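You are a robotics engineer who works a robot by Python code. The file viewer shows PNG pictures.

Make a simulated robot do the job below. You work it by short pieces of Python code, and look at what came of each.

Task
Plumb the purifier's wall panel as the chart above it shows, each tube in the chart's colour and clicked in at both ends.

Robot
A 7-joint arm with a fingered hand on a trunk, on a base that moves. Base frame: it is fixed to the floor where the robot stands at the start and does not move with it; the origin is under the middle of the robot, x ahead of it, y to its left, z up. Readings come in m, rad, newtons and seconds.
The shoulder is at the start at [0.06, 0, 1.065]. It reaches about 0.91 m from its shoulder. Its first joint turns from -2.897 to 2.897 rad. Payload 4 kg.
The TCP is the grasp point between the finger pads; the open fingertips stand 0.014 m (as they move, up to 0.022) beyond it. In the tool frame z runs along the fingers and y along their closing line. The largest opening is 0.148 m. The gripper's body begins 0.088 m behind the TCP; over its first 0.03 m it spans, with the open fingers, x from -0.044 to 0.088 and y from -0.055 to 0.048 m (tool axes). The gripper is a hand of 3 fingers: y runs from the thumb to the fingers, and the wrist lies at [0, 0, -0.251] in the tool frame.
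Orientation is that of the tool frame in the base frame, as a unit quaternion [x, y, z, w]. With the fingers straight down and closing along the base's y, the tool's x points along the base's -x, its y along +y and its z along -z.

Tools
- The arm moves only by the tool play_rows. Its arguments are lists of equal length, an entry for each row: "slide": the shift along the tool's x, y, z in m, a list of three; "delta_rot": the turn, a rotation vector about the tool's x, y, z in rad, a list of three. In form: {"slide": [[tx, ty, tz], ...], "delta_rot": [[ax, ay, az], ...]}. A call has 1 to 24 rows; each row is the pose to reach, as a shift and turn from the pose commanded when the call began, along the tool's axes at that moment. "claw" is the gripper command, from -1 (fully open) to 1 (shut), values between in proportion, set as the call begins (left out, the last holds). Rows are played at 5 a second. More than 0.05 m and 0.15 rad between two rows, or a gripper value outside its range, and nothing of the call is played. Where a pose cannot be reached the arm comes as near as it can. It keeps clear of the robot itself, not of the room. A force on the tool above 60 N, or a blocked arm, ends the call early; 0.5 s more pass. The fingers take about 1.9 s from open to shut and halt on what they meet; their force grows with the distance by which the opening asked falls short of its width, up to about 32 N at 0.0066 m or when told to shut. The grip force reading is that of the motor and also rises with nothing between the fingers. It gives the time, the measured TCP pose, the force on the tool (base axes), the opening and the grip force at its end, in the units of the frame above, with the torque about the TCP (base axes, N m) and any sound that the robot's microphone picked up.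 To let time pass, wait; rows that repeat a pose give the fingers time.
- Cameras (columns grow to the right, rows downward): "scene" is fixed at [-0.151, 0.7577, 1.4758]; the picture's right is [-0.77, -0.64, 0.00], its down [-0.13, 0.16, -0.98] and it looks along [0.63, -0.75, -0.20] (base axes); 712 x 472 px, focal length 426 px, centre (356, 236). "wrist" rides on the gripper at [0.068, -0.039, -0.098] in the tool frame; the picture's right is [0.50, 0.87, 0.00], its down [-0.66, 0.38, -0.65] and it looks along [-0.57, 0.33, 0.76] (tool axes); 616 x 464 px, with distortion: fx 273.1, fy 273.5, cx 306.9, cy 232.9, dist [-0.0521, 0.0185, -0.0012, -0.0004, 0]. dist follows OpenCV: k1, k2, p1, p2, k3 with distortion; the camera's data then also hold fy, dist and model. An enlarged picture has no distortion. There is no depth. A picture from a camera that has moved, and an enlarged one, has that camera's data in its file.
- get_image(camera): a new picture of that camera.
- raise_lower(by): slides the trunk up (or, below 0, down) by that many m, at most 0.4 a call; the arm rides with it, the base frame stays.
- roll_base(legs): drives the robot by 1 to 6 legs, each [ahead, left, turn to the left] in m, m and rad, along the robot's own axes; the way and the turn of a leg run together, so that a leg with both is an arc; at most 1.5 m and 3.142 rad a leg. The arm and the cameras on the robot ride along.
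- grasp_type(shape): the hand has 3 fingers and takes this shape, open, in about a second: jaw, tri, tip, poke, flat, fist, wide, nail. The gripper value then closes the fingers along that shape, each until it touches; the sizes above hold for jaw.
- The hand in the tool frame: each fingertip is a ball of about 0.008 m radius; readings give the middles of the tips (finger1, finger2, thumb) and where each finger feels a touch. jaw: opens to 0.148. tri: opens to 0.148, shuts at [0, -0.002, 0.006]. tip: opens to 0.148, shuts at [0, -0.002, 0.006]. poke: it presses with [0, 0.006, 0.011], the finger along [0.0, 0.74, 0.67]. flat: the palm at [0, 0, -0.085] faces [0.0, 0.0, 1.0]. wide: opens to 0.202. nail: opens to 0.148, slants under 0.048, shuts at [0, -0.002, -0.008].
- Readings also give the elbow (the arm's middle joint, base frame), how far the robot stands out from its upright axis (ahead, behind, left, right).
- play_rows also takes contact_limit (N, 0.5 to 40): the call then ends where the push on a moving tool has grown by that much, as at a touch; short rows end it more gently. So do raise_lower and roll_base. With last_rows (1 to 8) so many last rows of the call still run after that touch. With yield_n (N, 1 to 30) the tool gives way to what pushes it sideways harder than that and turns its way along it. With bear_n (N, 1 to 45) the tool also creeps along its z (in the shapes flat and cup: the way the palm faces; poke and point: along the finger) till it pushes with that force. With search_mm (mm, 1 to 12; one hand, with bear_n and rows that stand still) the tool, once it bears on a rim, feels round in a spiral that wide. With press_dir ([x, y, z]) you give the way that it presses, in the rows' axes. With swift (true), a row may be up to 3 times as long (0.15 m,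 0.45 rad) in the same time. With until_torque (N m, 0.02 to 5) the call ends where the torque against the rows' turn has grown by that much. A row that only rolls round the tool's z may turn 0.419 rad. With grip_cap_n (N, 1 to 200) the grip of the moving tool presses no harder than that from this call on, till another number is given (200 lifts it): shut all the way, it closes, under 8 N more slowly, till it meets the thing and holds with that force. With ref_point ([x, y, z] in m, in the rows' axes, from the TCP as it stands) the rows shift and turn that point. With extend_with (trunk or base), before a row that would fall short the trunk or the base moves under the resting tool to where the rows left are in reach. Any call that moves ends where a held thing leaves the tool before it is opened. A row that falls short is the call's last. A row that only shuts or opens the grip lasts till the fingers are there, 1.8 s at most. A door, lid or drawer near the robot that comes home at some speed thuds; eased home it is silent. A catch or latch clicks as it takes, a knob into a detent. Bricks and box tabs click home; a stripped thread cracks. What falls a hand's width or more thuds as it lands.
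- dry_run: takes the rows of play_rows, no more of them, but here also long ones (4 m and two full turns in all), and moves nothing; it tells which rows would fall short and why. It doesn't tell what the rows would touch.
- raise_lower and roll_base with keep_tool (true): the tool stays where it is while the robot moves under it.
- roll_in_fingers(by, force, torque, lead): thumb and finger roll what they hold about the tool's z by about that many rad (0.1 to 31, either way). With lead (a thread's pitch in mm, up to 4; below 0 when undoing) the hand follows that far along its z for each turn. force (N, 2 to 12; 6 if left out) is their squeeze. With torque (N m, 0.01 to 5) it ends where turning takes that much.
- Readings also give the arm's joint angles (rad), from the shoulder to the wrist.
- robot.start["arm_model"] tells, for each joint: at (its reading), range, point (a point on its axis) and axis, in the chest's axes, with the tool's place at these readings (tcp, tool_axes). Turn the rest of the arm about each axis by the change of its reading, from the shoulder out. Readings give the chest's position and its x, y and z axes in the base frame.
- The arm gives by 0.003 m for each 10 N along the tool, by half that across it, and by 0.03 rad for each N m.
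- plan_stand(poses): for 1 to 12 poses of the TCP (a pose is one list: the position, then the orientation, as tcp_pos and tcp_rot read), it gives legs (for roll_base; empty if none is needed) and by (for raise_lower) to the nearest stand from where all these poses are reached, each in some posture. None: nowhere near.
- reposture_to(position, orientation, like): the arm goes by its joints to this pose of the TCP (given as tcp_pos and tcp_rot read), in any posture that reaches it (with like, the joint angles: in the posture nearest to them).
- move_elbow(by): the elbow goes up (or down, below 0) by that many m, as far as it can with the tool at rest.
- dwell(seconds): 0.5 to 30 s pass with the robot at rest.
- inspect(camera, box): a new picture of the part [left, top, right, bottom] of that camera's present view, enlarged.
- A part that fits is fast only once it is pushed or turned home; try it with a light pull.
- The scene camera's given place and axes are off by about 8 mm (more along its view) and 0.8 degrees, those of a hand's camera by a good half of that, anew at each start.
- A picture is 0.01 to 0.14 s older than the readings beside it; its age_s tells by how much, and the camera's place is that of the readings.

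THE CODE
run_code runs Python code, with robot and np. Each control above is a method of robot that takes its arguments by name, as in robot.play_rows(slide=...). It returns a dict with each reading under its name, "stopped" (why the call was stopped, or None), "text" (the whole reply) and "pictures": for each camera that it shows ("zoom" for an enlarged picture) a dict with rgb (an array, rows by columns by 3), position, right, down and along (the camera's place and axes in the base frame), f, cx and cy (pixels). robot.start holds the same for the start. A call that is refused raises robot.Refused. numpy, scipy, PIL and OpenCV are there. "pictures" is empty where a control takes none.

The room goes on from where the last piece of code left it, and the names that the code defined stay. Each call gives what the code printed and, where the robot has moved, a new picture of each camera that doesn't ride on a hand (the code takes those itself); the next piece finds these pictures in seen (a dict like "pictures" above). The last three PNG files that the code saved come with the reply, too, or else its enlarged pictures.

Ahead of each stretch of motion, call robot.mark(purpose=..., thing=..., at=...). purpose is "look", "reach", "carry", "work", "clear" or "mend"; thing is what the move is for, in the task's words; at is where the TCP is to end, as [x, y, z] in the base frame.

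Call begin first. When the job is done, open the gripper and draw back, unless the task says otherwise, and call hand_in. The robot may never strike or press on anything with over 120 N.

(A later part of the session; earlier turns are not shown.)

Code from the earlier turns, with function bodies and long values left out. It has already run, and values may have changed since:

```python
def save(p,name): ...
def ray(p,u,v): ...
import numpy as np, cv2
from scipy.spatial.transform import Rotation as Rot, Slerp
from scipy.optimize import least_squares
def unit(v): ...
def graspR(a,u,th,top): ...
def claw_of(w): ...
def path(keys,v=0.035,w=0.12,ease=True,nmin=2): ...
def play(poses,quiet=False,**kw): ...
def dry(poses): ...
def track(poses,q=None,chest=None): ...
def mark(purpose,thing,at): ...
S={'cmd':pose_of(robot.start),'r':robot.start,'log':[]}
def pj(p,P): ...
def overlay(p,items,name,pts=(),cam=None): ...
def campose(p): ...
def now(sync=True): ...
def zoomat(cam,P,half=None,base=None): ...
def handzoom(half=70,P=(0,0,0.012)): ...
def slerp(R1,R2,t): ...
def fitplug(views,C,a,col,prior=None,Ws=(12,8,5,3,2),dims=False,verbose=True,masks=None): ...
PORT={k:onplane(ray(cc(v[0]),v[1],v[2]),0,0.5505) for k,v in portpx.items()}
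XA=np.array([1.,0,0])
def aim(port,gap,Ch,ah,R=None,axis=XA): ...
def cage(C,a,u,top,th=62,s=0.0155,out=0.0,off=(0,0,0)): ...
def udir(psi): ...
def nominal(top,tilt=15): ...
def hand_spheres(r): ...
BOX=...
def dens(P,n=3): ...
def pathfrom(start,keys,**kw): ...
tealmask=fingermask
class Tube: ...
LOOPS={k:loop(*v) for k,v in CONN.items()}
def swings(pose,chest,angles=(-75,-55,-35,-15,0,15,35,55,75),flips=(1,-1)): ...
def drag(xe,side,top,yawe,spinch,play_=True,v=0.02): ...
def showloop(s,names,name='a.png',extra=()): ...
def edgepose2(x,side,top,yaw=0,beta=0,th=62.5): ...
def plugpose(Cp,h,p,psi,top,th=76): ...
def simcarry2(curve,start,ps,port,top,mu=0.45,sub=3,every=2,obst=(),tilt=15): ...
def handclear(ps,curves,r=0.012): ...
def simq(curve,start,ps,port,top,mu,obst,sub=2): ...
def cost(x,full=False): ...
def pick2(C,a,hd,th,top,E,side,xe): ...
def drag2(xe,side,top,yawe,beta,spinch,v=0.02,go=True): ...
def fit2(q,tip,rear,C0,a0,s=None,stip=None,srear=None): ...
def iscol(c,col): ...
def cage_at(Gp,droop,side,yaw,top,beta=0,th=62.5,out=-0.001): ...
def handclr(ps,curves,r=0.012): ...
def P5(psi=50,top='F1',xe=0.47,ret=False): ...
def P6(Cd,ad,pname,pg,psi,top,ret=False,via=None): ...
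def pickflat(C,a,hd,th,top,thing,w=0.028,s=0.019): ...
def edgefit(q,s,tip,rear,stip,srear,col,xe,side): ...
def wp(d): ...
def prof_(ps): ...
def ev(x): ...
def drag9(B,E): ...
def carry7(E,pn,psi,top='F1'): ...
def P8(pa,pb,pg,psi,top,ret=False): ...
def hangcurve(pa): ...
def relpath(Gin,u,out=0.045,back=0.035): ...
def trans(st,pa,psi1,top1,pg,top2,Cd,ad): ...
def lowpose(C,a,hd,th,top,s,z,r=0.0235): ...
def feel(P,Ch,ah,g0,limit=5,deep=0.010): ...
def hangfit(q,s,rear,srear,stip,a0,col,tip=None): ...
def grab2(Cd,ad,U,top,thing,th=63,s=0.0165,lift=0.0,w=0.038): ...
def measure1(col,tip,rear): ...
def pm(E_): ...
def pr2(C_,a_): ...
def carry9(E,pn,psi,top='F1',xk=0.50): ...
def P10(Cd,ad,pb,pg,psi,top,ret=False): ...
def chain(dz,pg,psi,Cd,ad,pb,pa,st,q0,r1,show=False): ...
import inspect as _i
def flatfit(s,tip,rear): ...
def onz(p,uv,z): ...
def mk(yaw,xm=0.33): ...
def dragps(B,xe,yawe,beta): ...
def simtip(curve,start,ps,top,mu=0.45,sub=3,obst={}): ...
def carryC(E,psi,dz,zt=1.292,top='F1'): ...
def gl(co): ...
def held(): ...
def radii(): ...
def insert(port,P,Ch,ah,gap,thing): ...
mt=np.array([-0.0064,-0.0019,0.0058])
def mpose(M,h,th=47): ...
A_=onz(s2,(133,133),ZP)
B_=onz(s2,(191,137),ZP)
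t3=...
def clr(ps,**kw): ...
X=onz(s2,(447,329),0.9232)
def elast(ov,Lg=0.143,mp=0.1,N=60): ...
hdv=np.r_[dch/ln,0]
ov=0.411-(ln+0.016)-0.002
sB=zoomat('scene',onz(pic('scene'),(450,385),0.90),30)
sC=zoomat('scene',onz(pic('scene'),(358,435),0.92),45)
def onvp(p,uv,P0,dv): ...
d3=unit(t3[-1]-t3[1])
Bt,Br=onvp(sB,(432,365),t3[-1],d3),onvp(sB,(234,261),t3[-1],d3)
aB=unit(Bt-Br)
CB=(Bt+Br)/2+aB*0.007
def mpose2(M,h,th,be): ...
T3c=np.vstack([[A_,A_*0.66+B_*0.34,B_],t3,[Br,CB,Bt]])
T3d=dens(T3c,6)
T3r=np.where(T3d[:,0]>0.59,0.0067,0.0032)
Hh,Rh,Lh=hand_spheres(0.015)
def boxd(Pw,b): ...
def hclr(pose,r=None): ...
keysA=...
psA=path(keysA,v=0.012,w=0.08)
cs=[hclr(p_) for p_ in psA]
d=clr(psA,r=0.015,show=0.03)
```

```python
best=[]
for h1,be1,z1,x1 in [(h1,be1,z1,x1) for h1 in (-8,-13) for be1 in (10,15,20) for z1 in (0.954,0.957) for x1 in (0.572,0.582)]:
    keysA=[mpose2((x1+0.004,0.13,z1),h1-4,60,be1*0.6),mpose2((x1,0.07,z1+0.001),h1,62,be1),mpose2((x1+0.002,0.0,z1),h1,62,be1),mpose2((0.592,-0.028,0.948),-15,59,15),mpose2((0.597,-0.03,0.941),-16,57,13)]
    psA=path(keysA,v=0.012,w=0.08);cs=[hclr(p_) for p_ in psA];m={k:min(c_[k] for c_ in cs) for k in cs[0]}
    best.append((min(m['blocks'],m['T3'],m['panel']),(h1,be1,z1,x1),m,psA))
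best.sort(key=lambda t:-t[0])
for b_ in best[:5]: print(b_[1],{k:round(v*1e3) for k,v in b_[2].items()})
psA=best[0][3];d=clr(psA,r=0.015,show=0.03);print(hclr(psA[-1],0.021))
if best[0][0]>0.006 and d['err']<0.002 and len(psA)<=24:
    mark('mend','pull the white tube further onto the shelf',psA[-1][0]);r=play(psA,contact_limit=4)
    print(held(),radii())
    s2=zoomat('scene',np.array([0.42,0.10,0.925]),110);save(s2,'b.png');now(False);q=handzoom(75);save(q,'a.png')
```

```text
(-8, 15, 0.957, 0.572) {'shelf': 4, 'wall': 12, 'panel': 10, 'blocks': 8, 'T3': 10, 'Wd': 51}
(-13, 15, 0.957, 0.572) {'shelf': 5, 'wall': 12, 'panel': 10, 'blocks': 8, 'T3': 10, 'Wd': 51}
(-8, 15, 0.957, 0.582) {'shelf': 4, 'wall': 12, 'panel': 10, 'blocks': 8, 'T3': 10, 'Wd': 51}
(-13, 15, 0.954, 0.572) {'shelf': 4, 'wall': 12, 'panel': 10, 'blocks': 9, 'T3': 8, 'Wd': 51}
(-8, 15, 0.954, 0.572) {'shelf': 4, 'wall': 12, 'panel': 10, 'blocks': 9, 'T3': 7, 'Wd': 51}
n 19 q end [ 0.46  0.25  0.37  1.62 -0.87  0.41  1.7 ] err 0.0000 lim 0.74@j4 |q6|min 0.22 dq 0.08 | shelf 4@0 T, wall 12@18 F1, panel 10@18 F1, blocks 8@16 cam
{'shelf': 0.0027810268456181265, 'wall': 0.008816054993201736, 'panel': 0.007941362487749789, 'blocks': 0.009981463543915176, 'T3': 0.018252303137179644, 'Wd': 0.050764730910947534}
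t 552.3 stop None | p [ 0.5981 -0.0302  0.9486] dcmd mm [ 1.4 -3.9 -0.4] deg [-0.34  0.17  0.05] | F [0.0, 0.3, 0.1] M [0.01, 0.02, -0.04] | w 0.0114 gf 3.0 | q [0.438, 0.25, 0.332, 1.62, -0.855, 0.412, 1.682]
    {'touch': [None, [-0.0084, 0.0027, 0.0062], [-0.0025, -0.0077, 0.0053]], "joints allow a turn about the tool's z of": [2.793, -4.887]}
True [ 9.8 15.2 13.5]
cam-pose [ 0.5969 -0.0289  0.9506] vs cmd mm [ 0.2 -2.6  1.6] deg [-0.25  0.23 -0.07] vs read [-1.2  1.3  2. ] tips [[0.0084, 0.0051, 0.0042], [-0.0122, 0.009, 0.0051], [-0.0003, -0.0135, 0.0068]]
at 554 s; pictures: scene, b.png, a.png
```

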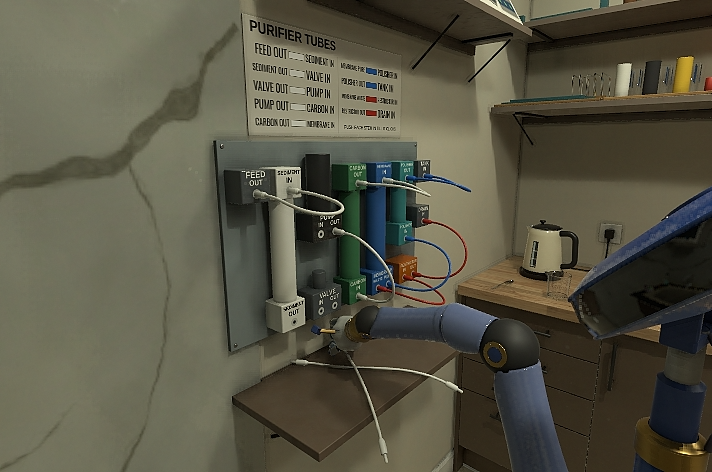

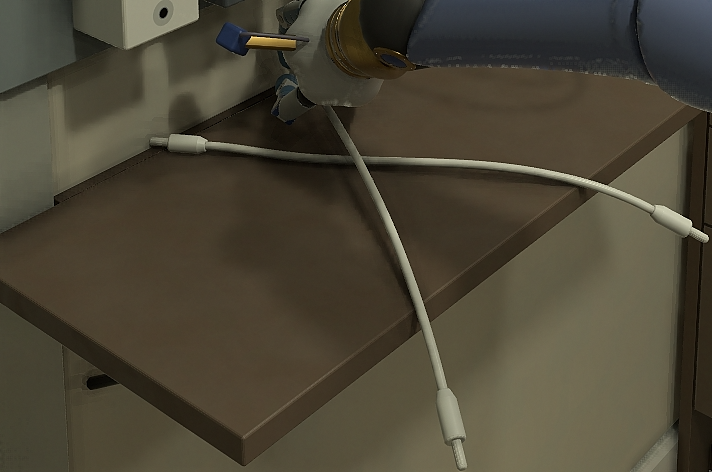

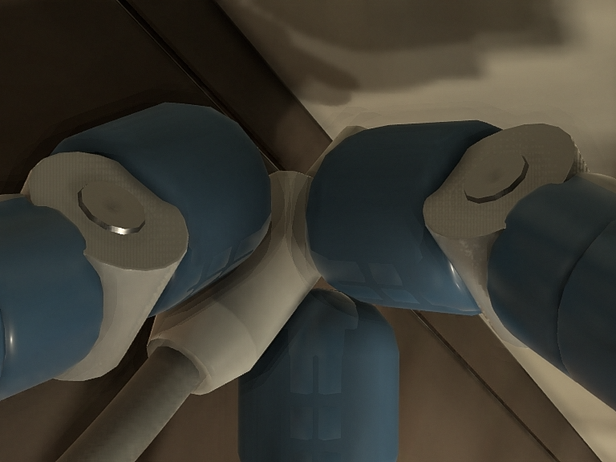

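```python
X=onz(s2,(418,303),0.9232);p,R=campose(S['w']);M=p+R@mt;dch=(X-M)[:2];ln=np.linalg.norm(dch);hdv=np.r_[dch/ln,0];print('crossing',X,'M',M,'ov',0.411-(ln+0.016)-0.002,'heading',np.degrees(np.arctan2(hdv[1],hdv[0])))
Ft,Fr=onvp(s2,(461,466),X,hdv),onvp(s2,(444,394),X,hdv);af=unit(Ft-Fr);Cf=(Ft+Fr)/2+af*0.007;print(Cf,af,np.linalg.norm(Ft-Fr),'droop',np.degrees(np.arcsin(-af[2])),'out',(Cf-X)@hdv)
sF=zoomat('scene',Cf+[0.01,0,0.015],30);save(sF,'a.png')
T1c=np.array([M-hdv*0.03]+[onvp(s2,uv,X,hdv) for uv in ((330,110),(358,160),(390,228),(418,303),(435,355))]+[Fr,Cf,Ft]);print(np.round(T1c,3))
q0=np.array(S['r']['joint angles']);ch0=np.array(S['r']['chest position'])
def cagef(Cf,af,be,top,th=63,out=-0.002,s=0.016,off=(0,0,0)):
    h_=unit([af[0],af[1],0]);up=unit(np.array([0,0,1.])-af*af[2]);lf=np.cross([0,0,1],h_)
    return cage(Cf,af,up*np.cos(np.radians(be))+lf*np.sin(np.radians(be)),top,th=th,s=s,out=out,off=off)
for top in ('F1','T'):
    for be in (-30,-15,0,15,30):
        g=cagef(Cf,af,be,top);print(top,be,'z',np.round(g[1][:,2],2),{k:round(v*1e3) for k,v in hclr(g,0.022).items()})
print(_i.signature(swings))
for dz in (0,0.08,0.16):
    for top in ('F1','T'):
        print(dz,top);g=cagef(Cf,af,0,top)
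        try:
            o=swings(g,ch0+[0,0,dz],angles=(-55,-35,-15,0,15,35),flips=(1,))
            for x_ in (o.items() if isinstance(o,dict) else o): print('   ',x_)
        except Exception as e: print(e)
```

```text
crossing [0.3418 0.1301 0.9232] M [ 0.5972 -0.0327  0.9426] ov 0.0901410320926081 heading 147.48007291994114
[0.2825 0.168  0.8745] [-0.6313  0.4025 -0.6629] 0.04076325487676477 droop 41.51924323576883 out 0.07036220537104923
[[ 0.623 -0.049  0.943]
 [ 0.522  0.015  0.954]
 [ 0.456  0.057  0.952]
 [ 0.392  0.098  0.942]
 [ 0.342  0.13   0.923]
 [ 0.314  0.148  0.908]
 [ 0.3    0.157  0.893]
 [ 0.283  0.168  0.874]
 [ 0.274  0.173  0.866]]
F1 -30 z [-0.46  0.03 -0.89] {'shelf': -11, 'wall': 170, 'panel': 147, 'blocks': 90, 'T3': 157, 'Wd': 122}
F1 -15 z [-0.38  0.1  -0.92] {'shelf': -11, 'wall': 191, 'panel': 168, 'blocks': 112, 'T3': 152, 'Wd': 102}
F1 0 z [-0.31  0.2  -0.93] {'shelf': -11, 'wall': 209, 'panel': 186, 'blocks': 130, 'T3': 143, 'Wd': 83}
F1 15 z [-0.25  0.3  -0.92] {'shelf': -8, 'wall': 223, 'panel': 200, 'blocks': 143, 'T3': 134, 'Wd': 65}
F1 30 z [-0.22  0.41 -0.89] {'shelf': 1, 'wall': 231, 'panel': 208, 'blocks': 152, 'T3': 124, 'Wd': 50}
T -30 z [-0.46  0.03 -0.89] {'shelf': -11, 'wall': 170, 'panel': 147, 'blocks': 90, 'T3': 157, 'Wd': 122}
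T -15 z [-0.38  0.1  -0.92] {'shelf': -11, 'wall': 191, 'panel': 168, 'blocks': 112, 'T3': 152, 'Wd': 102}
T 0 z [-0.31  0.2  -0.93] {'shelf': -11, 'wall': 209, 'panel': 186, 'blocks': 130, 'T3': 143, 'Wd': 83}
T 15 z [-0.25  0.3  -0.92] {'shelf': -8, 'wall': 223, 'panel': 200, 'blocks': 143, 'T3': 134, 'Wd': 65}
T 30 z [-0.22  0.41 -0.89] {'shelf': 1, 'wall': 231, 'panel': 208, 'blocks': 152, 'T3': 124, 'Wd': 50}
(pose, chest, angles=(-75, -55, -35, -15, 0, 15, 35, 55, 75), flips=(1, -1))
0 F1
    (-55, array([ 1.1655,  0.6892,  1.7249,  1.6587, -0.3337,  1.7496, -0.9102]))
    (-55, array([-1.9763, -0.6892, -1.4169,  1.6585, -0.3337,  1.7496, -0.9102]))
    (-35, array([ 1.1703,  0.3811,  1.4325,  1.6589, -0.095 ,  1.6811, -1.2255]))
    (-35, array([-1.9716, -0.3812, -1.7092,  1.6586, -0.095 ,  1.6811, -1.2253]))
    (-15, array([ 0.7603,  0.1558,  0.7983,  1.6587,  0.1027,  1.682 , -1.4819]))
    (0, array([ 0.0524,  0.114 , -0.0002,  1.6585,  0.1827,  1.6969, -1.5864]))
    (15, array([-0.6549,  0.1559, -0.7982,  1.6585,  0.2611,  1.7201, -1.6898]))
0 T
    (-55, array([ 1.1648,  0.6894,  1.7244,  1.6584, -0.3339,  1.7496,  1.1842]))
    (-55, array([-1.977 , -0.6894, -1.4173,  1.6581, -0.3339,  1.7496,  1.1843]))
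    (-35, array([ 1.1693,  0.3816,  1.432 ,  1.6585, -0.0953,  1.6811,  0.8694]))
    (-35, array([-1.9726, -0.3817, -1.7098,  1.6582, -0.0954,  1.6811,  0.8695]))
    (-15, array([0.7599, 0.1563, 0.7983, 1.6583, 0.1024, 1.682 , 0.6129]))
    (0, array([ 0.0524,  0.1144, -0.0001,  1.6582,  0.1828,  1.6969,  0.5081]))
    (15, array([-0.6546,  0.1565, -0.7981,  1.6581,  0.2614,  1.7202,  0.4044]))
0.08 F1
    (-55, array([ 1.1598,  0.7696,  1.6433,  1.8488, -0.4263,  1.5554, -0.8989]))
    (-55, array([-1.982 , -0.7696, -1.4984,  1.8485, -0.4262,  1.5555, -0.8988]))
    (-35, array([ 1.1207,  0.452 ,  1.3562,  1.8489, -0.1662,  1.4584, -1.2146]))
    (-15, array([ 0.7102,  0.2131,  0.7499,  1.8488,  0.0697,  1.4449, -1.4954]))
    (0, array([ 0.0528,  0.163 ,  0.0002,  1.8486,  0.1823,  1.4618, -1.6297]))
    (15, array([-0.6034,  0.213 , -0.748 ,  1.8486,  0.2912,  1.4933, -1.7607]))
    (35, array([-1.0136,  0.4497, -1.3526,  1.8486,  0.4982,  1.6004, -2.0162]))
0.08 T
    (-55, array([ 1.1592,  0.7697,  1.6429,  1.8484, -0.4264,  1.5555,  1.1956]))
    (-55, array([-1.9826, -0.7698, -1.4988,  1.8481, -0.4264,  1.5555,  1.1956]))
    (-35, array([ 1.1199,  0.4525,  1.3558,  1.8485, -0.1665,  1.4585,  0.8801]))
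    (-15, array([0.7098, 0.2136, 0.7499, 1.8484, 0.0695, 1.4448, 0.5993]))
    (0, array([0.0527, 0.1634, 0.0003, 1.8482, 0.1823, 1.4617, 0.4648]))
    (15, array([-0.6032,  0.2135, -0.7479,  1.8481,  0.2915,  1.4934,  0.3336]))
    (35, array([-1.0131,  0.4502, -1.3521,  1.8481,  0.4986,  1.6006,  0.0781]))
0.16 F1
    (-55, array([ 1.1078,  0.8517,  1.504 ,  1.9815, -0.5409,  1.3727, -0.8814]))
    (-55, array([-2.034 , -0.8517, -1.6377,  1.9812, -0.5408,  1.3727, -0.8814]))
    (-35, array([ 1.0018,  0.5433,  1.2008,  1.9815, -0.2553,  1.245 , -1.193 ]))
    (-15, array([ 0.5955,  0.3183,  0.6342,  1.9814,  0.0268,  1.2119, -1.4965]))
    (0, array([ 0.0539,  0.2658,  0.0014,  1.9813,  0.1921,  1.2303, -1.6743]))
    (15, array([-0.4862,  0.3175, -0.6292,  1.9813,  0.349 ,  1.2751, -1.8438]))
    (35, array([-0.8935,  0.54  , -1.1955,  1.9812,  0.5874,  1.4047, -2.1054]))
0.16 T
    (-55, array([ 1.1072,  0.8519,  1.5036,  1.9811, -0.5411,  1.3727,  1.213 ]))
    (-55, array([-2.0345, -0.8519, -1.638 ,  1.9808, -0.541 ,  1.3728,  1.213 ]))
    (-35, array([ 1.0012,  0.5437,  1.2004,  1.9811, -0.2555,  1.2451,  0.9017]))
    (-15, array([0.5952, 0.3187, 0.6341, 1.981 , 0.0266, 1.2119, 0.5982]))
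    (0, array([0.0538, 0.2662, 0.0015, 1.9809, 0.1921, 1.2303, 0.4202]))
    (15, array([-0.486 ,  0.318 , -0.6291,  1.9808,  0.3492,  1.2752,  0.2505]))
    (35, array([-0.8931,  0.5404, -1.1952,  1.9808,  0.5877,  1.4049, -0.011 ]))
at 557 s; pictures: a.png
```

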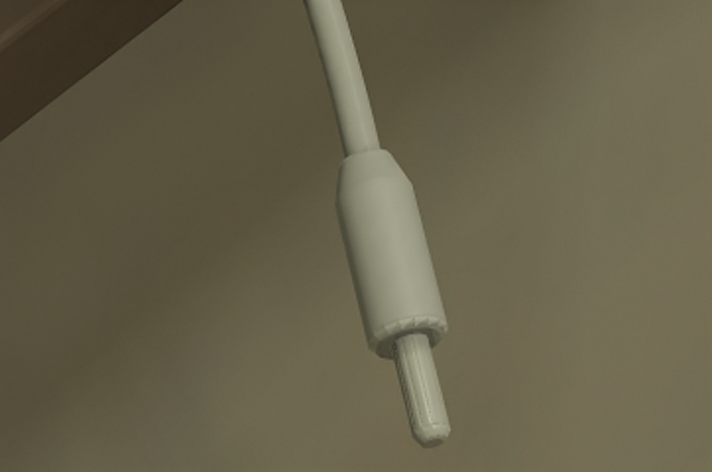

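```python
def f_(x):
    C_=x[:3];a_=unit(x[3:]);E_=[C_+a_*0.0152,C_-a_*0.0296];return np.r_[(pj(sF,E_)-[(431,433),(361,160)]).ravel()/2,(np.linalg.norm(E_[1]-X)-0.060)/0.003,(C_[2]-0.890)/0.005,np.linalg.norm(x[3:])-1]
so=least_squares(f_,np.r_[Cf,af],x_scale=[1e-3]*3+[.02]*3);Cf,af=so.x[:3],unit(so.x[3:]);print(Cf,af,np.round(so.fun,1))
C0_=Cf.copy();Cf,af,_=fitplug([sF],Cf,af,'white',Ws=(4,3,2),prior=lambda C_,a_:list((C_-C0_)/0.003));overlay(sF,[(Cf,af)],'a.png')
print('droop',np.degrees(np.arcsin(-af[2])),'heading',np.degrees(np.arctan2(af[1],af[0])),'rear to crossing',np.linalg.norm(Cf-af*0.0296-X))
for th in (60,63,66):
  for be in (-15,0,15,30,45):
    g=cagef(Cf,af,be,'T',th=th);print(th,be,'z',np.round(g[1][:,2],2),[round(hclr(g,r_)['shelf']*1e3) for r_ in (0.013,0.02,0.026)],round(hclr(g,0.02)['Wd']*1e3))
```

```text
[0.2734 0.1785 0.886 ] [-0.7218  0.5242 -0.4519] [-0.  -0.1 -0.  -0.   0.7 -0.8 -0. ]
C [0.273  0.1786 0.8864] a [-0.7239  0.5577 -0.4061] n [201] med res [0.2]
droop 23.962948333243226 heading 142.38749182013873 rear to crossing 0.062359900258903644
60 -15 z [-0.55  0.26 -0.79] [-11, -11, -11] 84
60 0 z [-0.47  0.36 -0.81] [-11, -11, -11] 58
60 15 z [-0.39  0.47 -0.79] [-7, -7, -9] 38
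60 30 z [-0.34  0.57 -0.75] [3, 1, -1] 27
60 45 z [-0.3   0.68 -0.67] [7, 7, 7] 29
63 -15 z [-0.58  0.3  -0.76] [-11, -11, -11] 80
63 0 z [-0.5   0.38 -0.78] [-11, -11, -11] 56
63 15 z [-0.43  0.48 -0.76] [-10, -10, -10] 36
63 30 z [-0.38  0.58 -0.72] [1, -1, -3] 25
63 45 z [-0.35  0.67 -0.66] [2, 2, 2] 25
66 -15 z [-0.6   0.33 -0.73] [-11, -11, -11] 77
66 0 z [-0.53  0.41 -0.74] [-11, -11, -11] 55
66 15 z [-0.47  0.5  -0.73] [-11, -11, -11] 36
66 30 z [-0.42  0.58 -0.69] [-2, -3, -5] 25
66 45 z [-0.39  0.67 -0.63] [-3, -3, -3] 24
at 557 s; pictures: a.png
```

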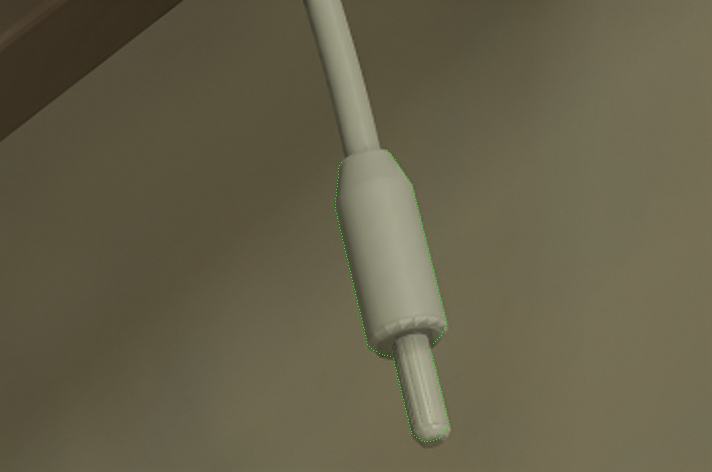

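```python
st=S['cmd'];T1c=np.array([M,(0.522,0.02,0.935),(0.456,0.06,0.934),(0.392,0.10,0.931),X,Cf-af*0.0296,Cf,Cf+af*0.015])
relA=[(st[0]-[0,0,k],st[1]) for k in (0.001,0.002,0.002,0.002)]
def cpose(Cp,h,p,psi,top,th=76): return plugpose(Cp,h,p,psi,top,th)
plans={}
for top in ('T','F1'):
    pre=cagef(Cf,af,40,top,th=61,out=0.04,off=(0,0,0.012));k1=mpose2((0.575,-0.022,0.956),-14,60,15);k2=mpose2((0.52,0.01,0.975),-10,58,14)
    if top=='T': mids=[(np.array([0.44,0.10,1.0]),slerp(k2[1],pre[1],0.45)),(np.array([0.31,0.17,0.99]),slerp(k2[1],pre[1],0.9))]
    else: mids=[mpose2((0.47,0.17,0.995),50,50,20),mpose2((0.33,0.20,0.985),115,45,30)]
    ps=pathfrom(relA[-1],[k1,k2]+mids+[pre],v=0.035,w=0.125);plans[top]=ps
    print(top,np.degrees(Rot.from_matrix(pre[1]@st[1].T).magnitude()));clr(relA+ps,r=0.023,extra={'T3':T3c,'T1':T1c[1:]},show=0.04)
    g=cagef(Cf,af,40,top,th=61);qg=track(relA+ps+[g],q0,ch0)[-1,:7];clr([ps[-1],g],r=0.02,q=qg,show=0.05)
    Ch,ah=nominal(top,14);port=PORT['PUMP_IN'];psi=72;G=aim(port+[0,0,0.003],0.026,Ch,ah,graspR(XA,udir(psi),76,top))
    keys=[cpose((0.265,0.23,0.93),128,-28,40,top),cpose((0.29,0.34,1.0),100,-15,35,top),cpose((0.39,0.33,1.14),65,-5,40,top),cpose((0.46,0.13,1.22),25,0,62,top),cpose((0.49,0.075,1.265),3,0,psi,top),G]
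    cp=pathfrom(g,keys,v=0.04,w=0.125);ins=[aim(port,g_,Ch,ah,G[1]) for g_ in (0.005,-0.016)]
    clr(cp+ins,r=0.013,q=qg,show=0.05);plans[top+'c']=(g,cp,ins)
```

```text
T 102.08794048827791
n 22 q end [ 0.58  0.1   0.24  1.71  0.53  1.92 -0.16] err 0.0000 lim 0.09@j6 |q6|min 0.32 dq 0.43 | shelf -0@1 T, wall 8@0 F1, panel 8@0 F1, blocks 7@4 cam, Wd 10@19 wrist, T3 12@4 T, T1 12@5 T
n 2 q end [ 0.55  0.19  0.27  1.73  0.53  1.79 -0.15] err 0.0000 lim 0.09@j6 |q6|min 1.79 dq 0.13 | shelf 7@1 F1, Wd 20@0 wrist
n 25 q end [ 1.56 -0.29  1.14  1.35  0.54  0.42  1.63] err 0.0001 lim 0.17@j6 |q6|min 0.42 dq 0.18 | shelf 17@0 F2, blocks 3@24 T, Wa 20@24 cam, Wd 25@24 F1
F1 166.5727311870282
n 31 q end [ 0.24  0.1  -0.13  1.71  0.55  1.94 -2.28] err 0.0000 lim 0.07@j6 |q6|min 0.30 dq 0.51 | shelf -0@1 T, wall 8@0 F1, panel 8@0 F1, blocks 7@4 cam, Wd 19@28 wrist, T3 12@4 T, T1 12@5 T
n 2 q end [ 0.21  0.18 -0.11  1.74  0.57  1.82 -2.3 ] err 0.0000 lim 0.07@j6 |q6|min 1.82 dq 0.12 | shelf 7@1 F2, Wd 20@0 wrist
n 25 q end [ 1.32 -0.18  1.07  1.35  0.09  0.38 -0.15] err 0.0001 lim 0.14@j6 |q6|min 0.38 dq 0.22 | shelf 17@0 T, blocks 3@24 F1, Wa 44@22 palm, Wd 25@24 F2
at 557 s; pictures: none, as the robot has not moved
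```

```python
relA=[(st[0]-[0,0,k],st[1]) for k in (0.001,0.002,0.002)]
k1=mpose2((0.580,-0.024,0.955),-14,60,15);k2=mpose2((0.53,0.005,0.972),-10,58,14)
ps=relA+pathfrom(relA[-1],[k1,k2],v=0.02,w=0.125)
d=clr(ps,r=0.02,extra={'T3':T3c},show=0.03)
if d['blocks']>=4 and d['T3']>=6:
    mark('clear','let go of the plug and draw back',ps[-1][0]);r=play(ps,claw=claw_of(0.03),grip_cap_n=200)
    s2=zoomat('scene',np.array([0.42,0.10,0.925]),110);save(s2,'a.png')
```

```text
n 9 q end [ 0.57 -0.01  0.41  1.84 -0.47  0.32  1.3 ] err 0.0000 lim 0.72@j4 |q6|min 0.32 dq 0.12 | shelf 1@1 T, wall 9@0 F1, panel 9@0 F1, blocks 8@4 cam, T3 15@3 T
t 559.7 stop None | p [0.5298 0.006  0.9802] dcmd mm [ 0.6 -2.8  0.3] deg [-0.43  0.03  0.21] | F [-0.2, -0.1, -1.0] M [0.02, 0.03, -0.01] | w 0.0302 gf 0.1 | q [0.541, -0.012, 0.384, 1.845, -0.473, 0.314, 1.297]
    {"joints allow a turn about the tool's z of": [1.745, -4.189]}
at 560 s; pictures: scene, a.png
```

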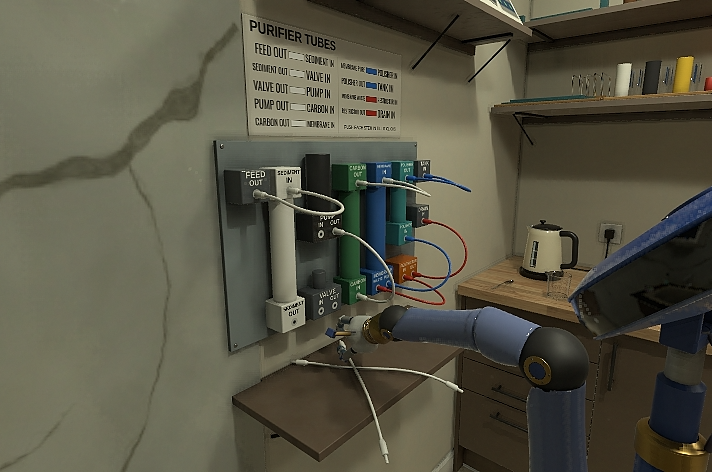

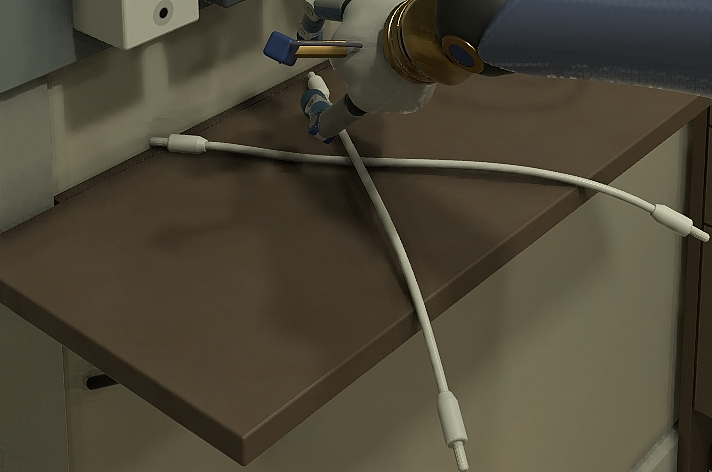

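```python
st=S['cmd'];pre=cagef(Cf,af,40,'T',th=61,out=0.03,off=(-0.003,0.003,0.008));best=[]
for m1,f1,m2,f2 in [(m1,f1,m2,f2) for m1 in ((0.45,0.12,0.995),(0.45,0.16,0.99),(0.42,0.14,0.99)) for f1 in (0.4,0.55) for m2 in ((0.29,0.19,0.98),(0.27,0.20,0.97)) for f2 in (0.9,1.0)]:
    ps=path([(np.array(m1),slerp(st[1],pre[1],f1)),(np.array(m2),slerp(st[1],pre[1],f2)),pre],v=0.032,w=0.115)
    cs=[hclr(p_,0.026) for p_ in ps];t1d=min(float(v.split()[0]) for v in handclr(ps,{'T1':T1c[1:]},0.026).values())*1e-3
    m={k:min(c_[k] for c_ in cs[1:]) for k in cs[0]};m['T1']=t1d;best.append((min(m['Wd'],m['shelf'],m['T3'],m['T1']+0.008),(m1,f1,m2,f2),m,ps))
best.sort(key=lambda t:-t[0])
for b_ in best[:3]: print(b_[1],{k:round(v*1e3) for k,v in b_[2].items()})
ps=best[0][3];d=clr(ps,r=0.026,extra={'T3':T3c,'T1':T1c[1:]},show=0.04)
if best[0][0]>0.012 and d['err']<0.002 and d.get('Wd',99)>12 and d.get('shelf',99)>12:
    mark('reach','overhanging plug of the white tube',pre[0]);r=play(ps,claw=claw_of(0.038))
    now();q=zoomat('wrist',Cf-af*0.007,60);s=zoomat('scene',Cf+[0.005,0,0.015],35);save(q,'a.png');save(s,'b.png')
```

```text
((0.45, 0.12, 0.995), 0.4, (0.27, 0.2, 0.97), 0.9) {'shelf': 31, 'wall': 92, 'panel': 72, 'blocks': 28, 'T3': 33, 'Wd': 23, 'T1': 17}
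((0.45, 0.12, 0.995), 0.55, (0.27, 0.2, 0.97), 0.9) {'shelf': 30, 'wall': 87, 'panel': 67, 'blocks': 23, 'T3': 29, 'Wd': 23, 'T1': 17}
((0.45, 0.16, 0.99), 0.4, (0.27, 0.2, 0.97), 0.9) {'shelf': 29, 'wall': 92, 'panel': 72, 'blocks': 28, 'T3': 36, 'Wd': 23, 'T1': 16}
n 17 q end [ 0.5   0.11  0.17  1.73  0.54  1.88 -0.16] err 0.0001 lim 0.12@j6 |q6|min 0.36 dq 0.30 | shelf 31@11 F2, blocks 19@0 F1, Wd 23@16 wrist, T3 24@0 T, T1 17@15 F2
t 563.6 stop None | p [0.2644 0.1579 0.9248] dcmd mm [ 0.4 -2.  -0.6] deg [-0.26  0.09 -0.09] | F [-0.1, -0.1, -0.4] M [0.0, 0.0, 0.03] | w 0.0378 gf 0.0 | q [0.463, 0.108, 0.131, 1.733, 0.541, 1.885, -0.164]
    {"joints allow a turn about the tool's z of": [3.142, -2.793]}
cam-pose [0.2641 0.1596 0.9255] vs cmd mm [ 0.1 -0.4  0.1] deg [-0.31  0.09 -0.17] vs read [-0.3  1.7  0.7] tips [[0.0231, 0.0137, 0.0066], [-0.0231, 0.0129, 0.0061], [-0.0003, -0.0273, 0.0058]]
at 564 s; pictures: scene, a.png, b.png
```

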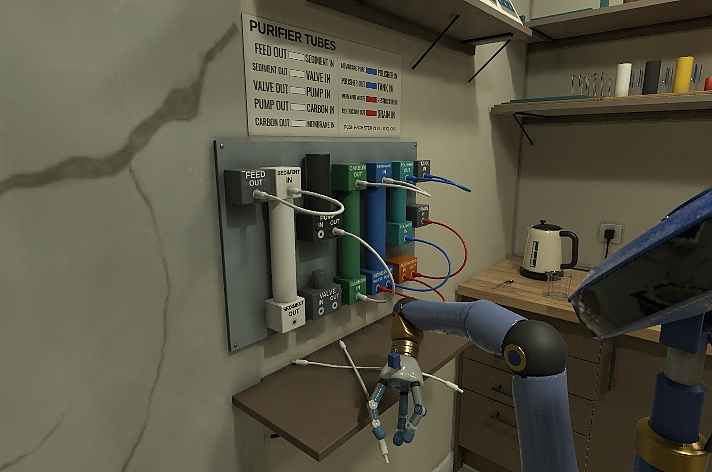

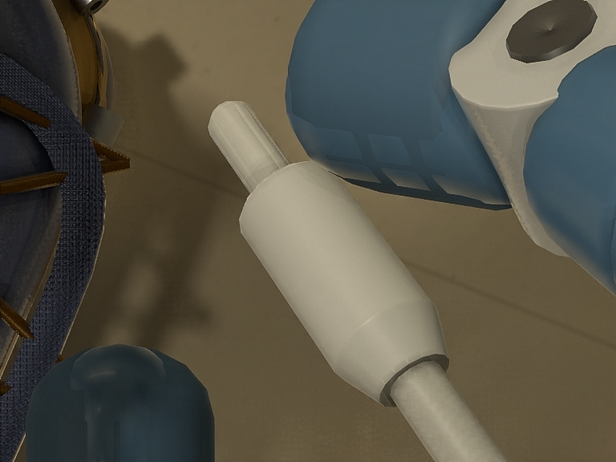

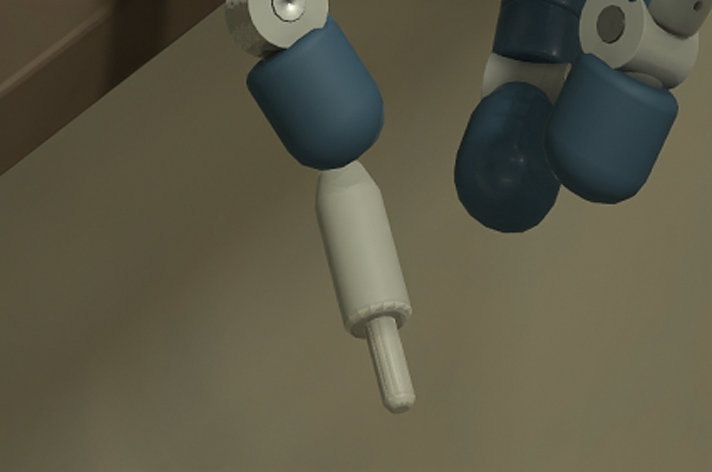

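```python
C,a=fit2(q,(229,120),(416,381),Cf,af,s,(398,400),(339,170));print(C,a)
C2,a2,_=fitplug([q,s],C,a,'white',masks=[tealmask(q,2),tealmask(s,1)],Ws=(4,3,2),prior=lambda C_,a_:list((C_-C)/0.003))
overlay(q,[(C2,a2)],'a.png');overlay(s,[(C2,a2)],'b.png');print('droop',np.degrees(np.arcsin(-a2[2])),'heading',np.degrees(np.arctan2(a2[1],a2[0])))
for th in (61,63):
    for be in (34,40,46):
        g=cagef(C2,a2,be,'T',th=th,out=-0.0015);print(th,be,[round(hclr(g,r_)['shelf']*1e3) for r_ in (0.013,0.02,0.026)],round(hclr(g,0.02)['Wd']*1e3),round(np.degrees(Rot.from_matrix(g[1]@S['cmd'][1].T).magnitude()),1))
```

```text
[0.2743 0.178  0.8847] [-0.7242  0.5225 -0.45  ]
C [0.2741 0.178  0.8854] a [-0.723   0.5212 -0.4535] n [231, 165] med res [0.68, 0.28]
droop 26.969884449246145 heading 144.21262724499212
61 34 [6, 5, 4] 28 5.9
61 40 [9, 9, 9] 26 3.5
61 46 [5, 5, 5] 27 7.9
63 34 [5, 4, 2] 26 5.8
63 40 [5, 5, 5] 25 3.4
63 46 [2, 2, 2] 25 7.9
at 564 s; pictures: a.png, b.png
```

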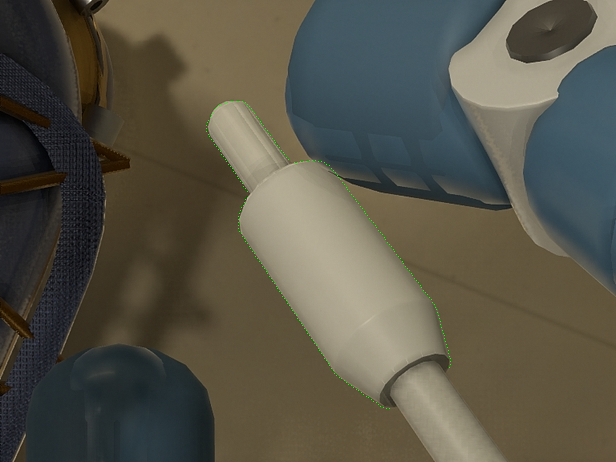

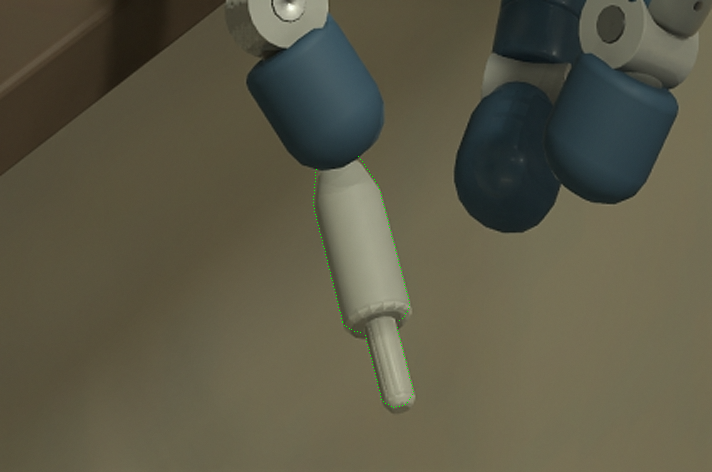

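```python
Cf,af=C2,a2
g=cagef(Cf,af,40,'T',th=62,out=-0.001,s=0.0165);ps=path([cagef(Cf,af,40,'T',th=62,out=0.018,s=0.0165),g],v=0.012)
mark('reach','three-finger grip on the collar',g[0]);r=play(ps,claw=claw_of(0.038))
now();q=handzoom(75);s=zoomat('scene',Cf+[0.005,0,0.015],35)
C2,a2,_=fitplug([q],Cf,af,'white',masks=[tealmask(q,2)],Ws=(8,5,3,2),prior=lambda C_,a_:list((C_-Cf)/0.0012)+list((a_-af)/0.03));overlay(q,[(C2,a2)],'a.png');overlay(s,[(C2,a2)],'b.png')
p,R=campose(S['w']);Ct,at_=R.T@(C2-p),R.T@a2;k=(0.0055-Ct[2])/at_[2];print('plug at the fingertip plane (tool xy mm)',np.round((Ct+at_*k)[:2]*1e3,1),'s',round(-k*1e3,1),'axis',np.round(at_,3))
```

```text
t 565.0 stop None | p [0.2887 0.1646 0.8947] dcmd mm [ 0.4 -2.1 -1.1] deg [ 0.05  0.14 -0.06] | F [-0.6, 0.2, -1.0] M [-0.01, 0.03, 0.0] | w 0.0378 gf 0.0 | q [0.508, 0.187, 0.251, 1.716, 0.501, 1.789, -0.173]
    {"joints allow a turn about the tool's z of": [3.142, -2.793]}
cam-pose [0.2889 0.1662 0.8951] vs cmd mm [ 0.6 -0.5 -0.7] deg [ 0.01  0.29 -0.12] vs read [0.2 1.6 0.4] tips [[0.0231, 0.0137, 0.0066], [-0.0231, 0.0129, 0.0061], [-0.0003, -0.0273, 0.0058]]
C [0.2747 0.1785 0.8849] a [-0.7193  0.5223 -0.458 ] n [228] med res [0.26]
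plug at the fingertip plane (tool xy mm) [ 0.8 -1.2] s 15.9 axis [-0.004 -0.462  0.887]
at 565 s; pictures: scene, a.png, b.png
```

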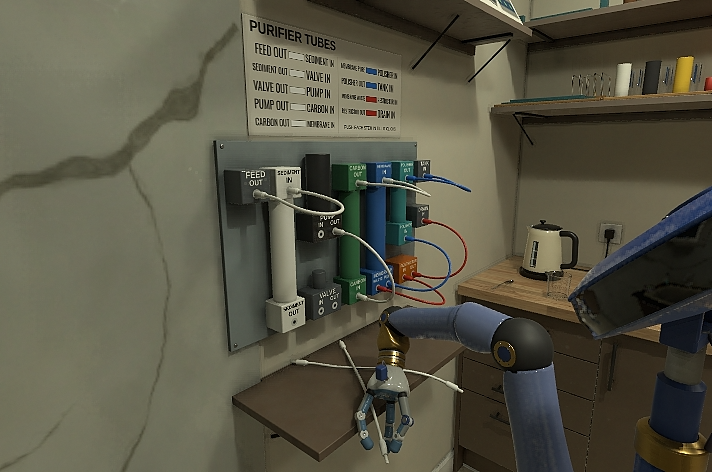

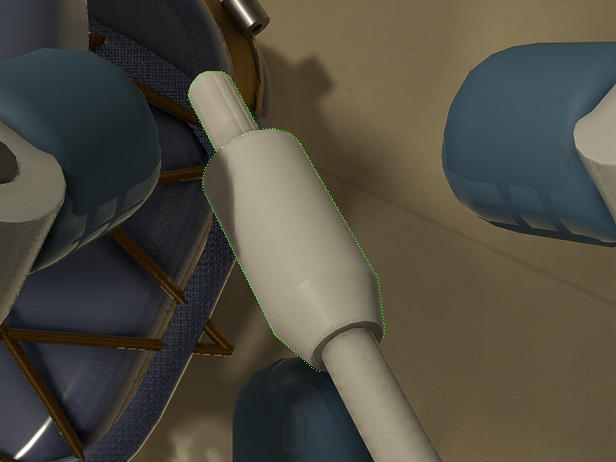

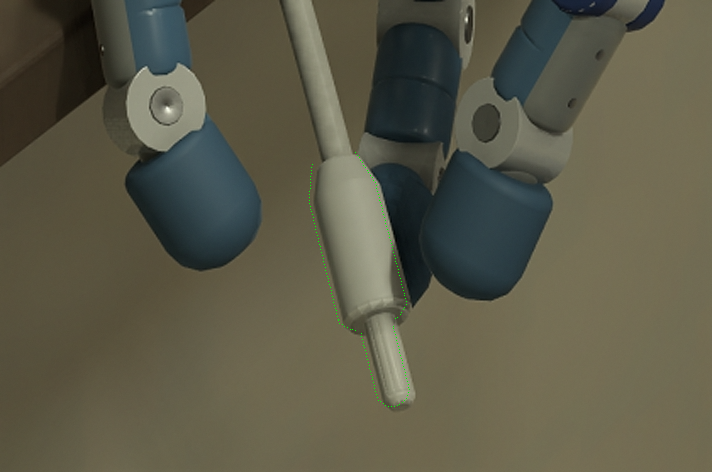

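```python
r=play([g]*3,claw=1,grip_cap_n=10);print(radii())
now(False);q=handzoom(75);save(q,'a.png')
top='T';Ch,ah=nominal(top,14);port=PORT['PUMP_IN'];psi=70;G=aim(port+[0,0,0.003],0.026,Ch,ah,graspR(XA,udir(psi),76,top))
keys=[cpose((0.265,0.22,0.925),130,-30,40,top),cpose((0.29,0.34,0.98),102,-15,35,top),cpose((0.385,0.34,1.13),65,-5,40,top),cpose((0.455,0.13,1.22),22,0,60,top),cpose((0.49,0.075,1.268),3,0,psi,top),G]
cp=pathfrom(g,keys,v=0.04,w=0.125);ins=[aim(port,g_,Ch,ah,G[1]) for g_ in (0.005,-0.016)]
clr(cp+ins,r=0.013,show=0.05,extra={'T3':T3c})
cur=np.array([Cf-af*0.0296,X+[0,0,0.001],(0.392,0.10,0.928),(0.456,0.06,0.926),(0.522,0.02,0.925),(0.585,-0.02,0.9266)])
o,t=simtip(cur,g,cp+ins,top,mu=0.45,obst={'T3':T3c,'Wd':LOOPS['Wd'],'Wa':LOOPS['Wa']});print(np.round(o,3))
```

```text
t 566.1 stop None | p [0.2888 0.1658 0.8958] dcmd mm [ 0.5 -0.9 -0. ] deg [ 0.   -0.51 -0.19] | F [0.1, 0.4, 0.8] M [0.04, 0.02, -0.02] | w 0.0096 gf 2.2 | q [0.508, 0.178, 0.251, 1.721, 0.504, 1.784, -0.18]
    {'mean force': [-0.27, -0.06, -0.01], 'touch': [[0.0048, 0.0035, 0.0059], [-0.0084, 0.0054, 0.005], [-0.0003, -0.0069, 0.009]], "joints allow a turn about the tool's z of": [3.142, -2.793]}
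[12.3 16.3 13.2]
cam-pose [0.288  0.1672 0.897 ] vs cmd mm [-0.3  0.5  1.2] deg [-0.13 -0.42 -0.07] vs read [-0.8  1.4  1.2] tips [[0.0105, 0.0065, 0.0075], [-0.0143, 0.0079, 0.0057], [0.001, -0.0132, 0.0059]]
n 25 q end [ 1.55 -0.28  1.15  1.34  0.52  0.43  1.68] err 0.0001 lim 0.17@j6 |q6|min 0.43 dq 0.19 | shelf 15@0 F2, blocks 3@24 T, Wa 23@24 cam, Wd 24@24 F1
[[ 0.275  0.192  0.896  0.618 -0.039  0.926  0.006  0.162  0.403]
 [ 0.271  0.219  0.918  0.601 -0.033  0.925  0.008  0.161  0.387]
 [ 0.272  0.246  0.935  0.585 -0.026  0.925  0.012  0.161  0.375]
 [ 0.275  0.272  0.948  0.57  -0.02   0.924  0.014  0.16   0.366]
 [ 0.281  0.295  0.961  0.555 -0.013  0.924  0.014  0.161  0.359]
 [ 0.29   0.315  0.977  0.543 -0.007  0.923  0.014  0.162  0.348]
 [ 0.301  0.328  0.996  0.532 -0.002  0.923  0.012  0.164  0.334]
 [ 0.315  0.337  1.019  0.523  0.003  0.923  0.011  0.165  0.315]
 [ 0.331  0.341  1.045  0.515  0.006  0.922  0.008  0.167  0.293]
 [ 0.348  0.34   1.072  0.505  0.01   0.922  0.005  0.168  0.268]
 [ 0.365  0.332  1.097  0.498  0.012  0.922  0.003  0.169  0.243]
 [ 0.38   0.317  1.119  0.493  0.013  0.922  0.003  0.167  0.219]
 [ 0.394  0.297  1.139  0.489  0.013  0.922  0.006  0.163  0.197]
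 [ 0.407  0.273  1.156  0.486  0.013  0.922  0.009  0.155  0.177]
 [ 0.418  0.244  1.171  0.484  0.012  0.921  0.008  0.145  0.161]
 [ 0.429  0.213  1.184  0.481  0.011  0.921  0.005  0.134  0.149]
 [ 0.439  0.183  1.198  0.478  0.01   0.921  0.002  0.122  0.139]
 [ 0.45   0.154  1.212  0.469  0.009  0.921  0.002  0.11   0.131]
 [ 0.46   0.127  1.227  0.455  0.007  0.921  0.008  0.097  0.125]
 [ 0.472  0.104  1.242  0.432  0.006  0.922  0.009  0.083  0.121]
 [ 0.484  0.086  1.257  0.394  0.011  0.922  0.024  0.068  0.118]
 [ 0.498  0.074  1.267  0.358  0.029  0.923  0.053  0.058  0.118]
 [ 0.509  0.067  1.27   0.331  0.059  0.93   0.095  0.051  0.12 ]
 [ 0.53   0.067  1.267  0.351  0.067  0.928  0.11   0.049  0.124]
 [ 0.551  0.067  1.267  0.372  0.067  0.927  0.098  0.048  0.131]]
at 566 s; pictures: scene, a.png
```

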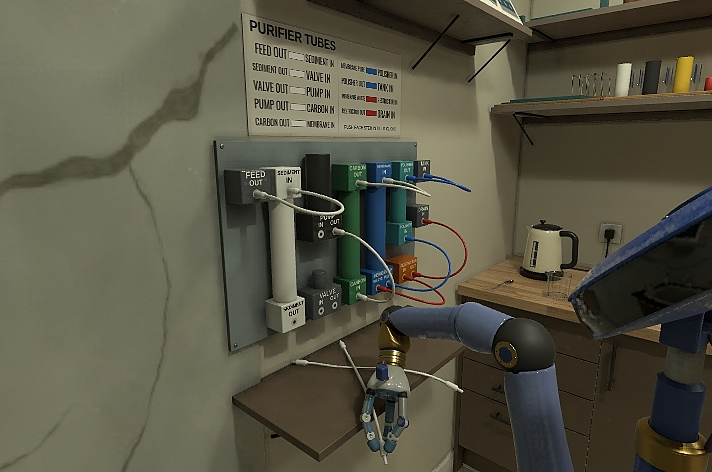

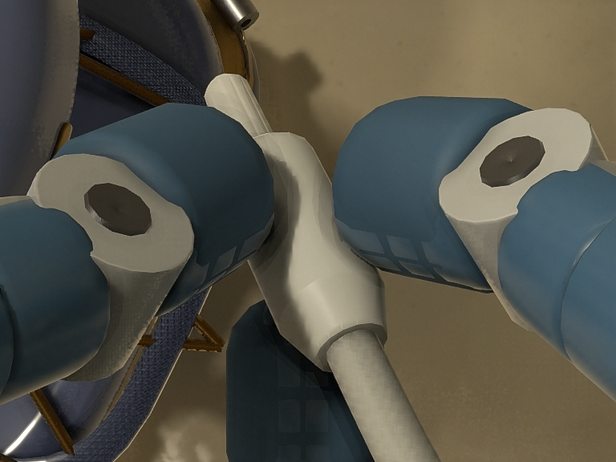

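```python
k1=[cpose((0.252,0.215,0.905),134,-30,40,top),cpose((0.245,0.36,0.935),118,-20,38,top),cpose((0.27,0.44,0.975),108,-15,36,top)]
cp1=pathfrom(g,k1,v=0.035,w=0.125)
k2=[cpose((0.32,0.44,1.08),92,-10,36,top),cpose((0.395,0.32,1.17),58,-4,44,top),cpose((0.455,0.13,1.225),20,0,61,top),cpose((0.49,0.075,1.272),3,0,psi,top),G]
cp2=pathfrom(cp1[-1],k2,v=0.04,w=0.125);print(len(cp1),len(cp2))
clr(cp1+cp2+ins,r=0.013,show=0.05,extra={'T3':T3c})
o,t=simtip(cur,g,cp1+cp2+ins,top,mu=0.45,obst={'T3':T3c,'Wd':LOOPS['Wd'],'Wa':LOOPS['Wa']});print(np.round(o,3))
print(dry(cp1)['stopped'])
```

```text
10 18
n 30 q end [ 1.53 -0.27  1.14  1.34  0.46  0.42  1.72] err 0.0001 lim 0.19@j6 |q6|min 0.42 dq 0.19 | shelf 16@0 F2, blocks 3@29 T, Wa 23@29 cam, Wd 24@29 F1
[[ 0.27   0.191  0.89   0.615 -0.037  0.926  0.006  0.162  0.408]
 [ 0.259  0.22   0.902  0.592 -0.029  0.926  0.008  0.161  0.4  ]
 [ 0.252  0.252  0.912  0.571 -0.019  0.926  0.012  0.16   0.395]
 [ 0.249  0.284  0.919  0.55  -0.007  0.926  0.015  0.16   0.391]
 [ 0.248  0.316  0.927  0.531  0.006  0.925  0.015  0.163  0.389]
 [ 0.25   0.348  0.936  0.512  0.02   0.925  0.015  0.168  0.386]
 [ 0.255  0.379  0.948  0.495  0.035  0.925  0.014  0.175  0.382]
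 [ 0.261  0.409  0.96   0.479  0.052  0.924  0.021  0.185  0.378]
 [ 0.267  0.43   0.97   0.468  0.064  0.924  0.04   0.194  0.375]
 [ 0.27   0.44   0.975  0.463  0.07   0.924  0.053  0.202  0.374]
 [ 0.279  0.44   0.993  0.462  0.071  0.923  0.058  0.205  0.359]
 [ 0.297  0.436  1.028  0.462  0.071  0.922  0.058  0.205  0.33 ]
 [ 0.315  0.427  1.062  0.462  0.071  0.922  0.059  0.206  0.299]
 [ 0.333  0.412  1.091  0.462  0.071  0.921  0.059  0.205  0.27 ]
 [ 0.35   0.393  1.114  0.462  0.07   0.921  0.058  0.204  0.243]
 [ 0.365  0.369  1.133  0.462  0.07   0.921  0.057  0.203  0.22 ]
 [ 0.379  0.343  1.149  0.462  0.069  0.921  0.056  0.199  0.198]
 [ 0.392  0.315  1.164  0.461  0.068  0.921  0.055  0.19   0.177]
 [ 0.405  0.285  1.177  0.461  0.067  0.921  0.054  0.178  0.159]
 [ 0.416  0.255  1.188  0.461  0.066  0.921  0.053  0.167  0.145]
 [ 0.427  0.223  1.198  0.461  0.066  0.921  0.053  0.154  0.135]
 [ 0.437  0.192  1.207  0.46   0.066  0.921  0.053  0.141  0.128]
 [ 0.447  0.162  1.218  0.459  0.065  0.921  0.053  0.125  0.124]
 [ 0.458  0.133  1.23   0.458  0.065  0.921  0.053  0.107  0.12 ]
 [ 0.47   0.108  1.244  0.445  0.063  0.922  0.053  0.088  0.117]
 [ 0.483  0.088  1.26   0.409  0.06   0.922  0.062  0.07   0.115]
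 [ 0.497  0.074  1.269  0.377  0.06   0.923  0.081  0.058  0.115]
 [ 0.509  0.067  1.27   0.344  0.065  0.927  0.098  0.051  0.119]
 [ 0.53   0.067  1.267  0.35   0.067  0.928  0.11   0.049  0.124]
 [ 0.551  0.067  1.267  0.372  0.067  0.927  0.098  0.048  0.131]]
every row is in reach
fingertips at the last pose, as now bent (base frame): [[0.284, 0.429, 0.981], [0.268, 0.419, 0.965], [0.263, 0.429, 0.988]]
None
at 566 s; pictures: scene
```

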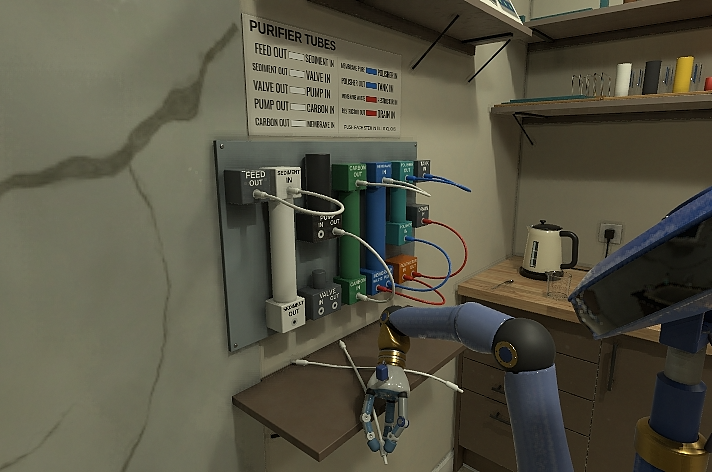

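```python
k1=[cpose((0.252,0.215,0.905),134,-30,40,top),cpose((0.245,0.355,0.932),118,-20,38,top),cpose((0.27,0.43,0.972),108,-15,36,top)]
cp1=pathfrom(g,k1,v=0.03,w=0.125)
mark('carry','white tube to PUMP IN: first draw its tail clear of the other tube',cp1[-1][0]);r=play(cp1,claw=1,grip_cap_n=12);print(held(),radii())
now(False);q=handzoom(75);save(q,'a.png');s2=zoomat('scene',np.array([0.42,0.10,0.925]),110);save(s2,'b.png')
```

```text
t 568.8 stop None | p [0.2748 0.4093 0.9781] dcmd mm [-0.4 -2.5  0. ] deg [ 0.03 -0.09  0.25] | F [-0.1, 0.8, -0.7] M [0.04, 0.03, 0.01] | w 0.0113 gf 11.7 | q [0.269, -0.047, 0.422, 1.941, 1.154, 1.442, 0.585]
    {'touch': [[0.0032, 0.0052, 0.0044], [-0.009, 0.0042, 0.0045], [-0.0008, -0.0055, 0.0059]], "joints allow a turn about the tool's z of": [2.443, -3.491]}
True [ 9.9 15.3 10.9]
cam-pose [0.2741 0.4105 0.9801] vs cmd mm [-1.1 -1.3  2. ] deg [0.09 0.14 0.08] vs read [-0.7  1.2  2. ] tips [[0.0085, 0.005, 0.0051], [-0.0133, 0.0075, 0.0051], [0.0001, -0.0109, 0.0045]]
at 570 s; pictures: scene, a.png, b.png
```

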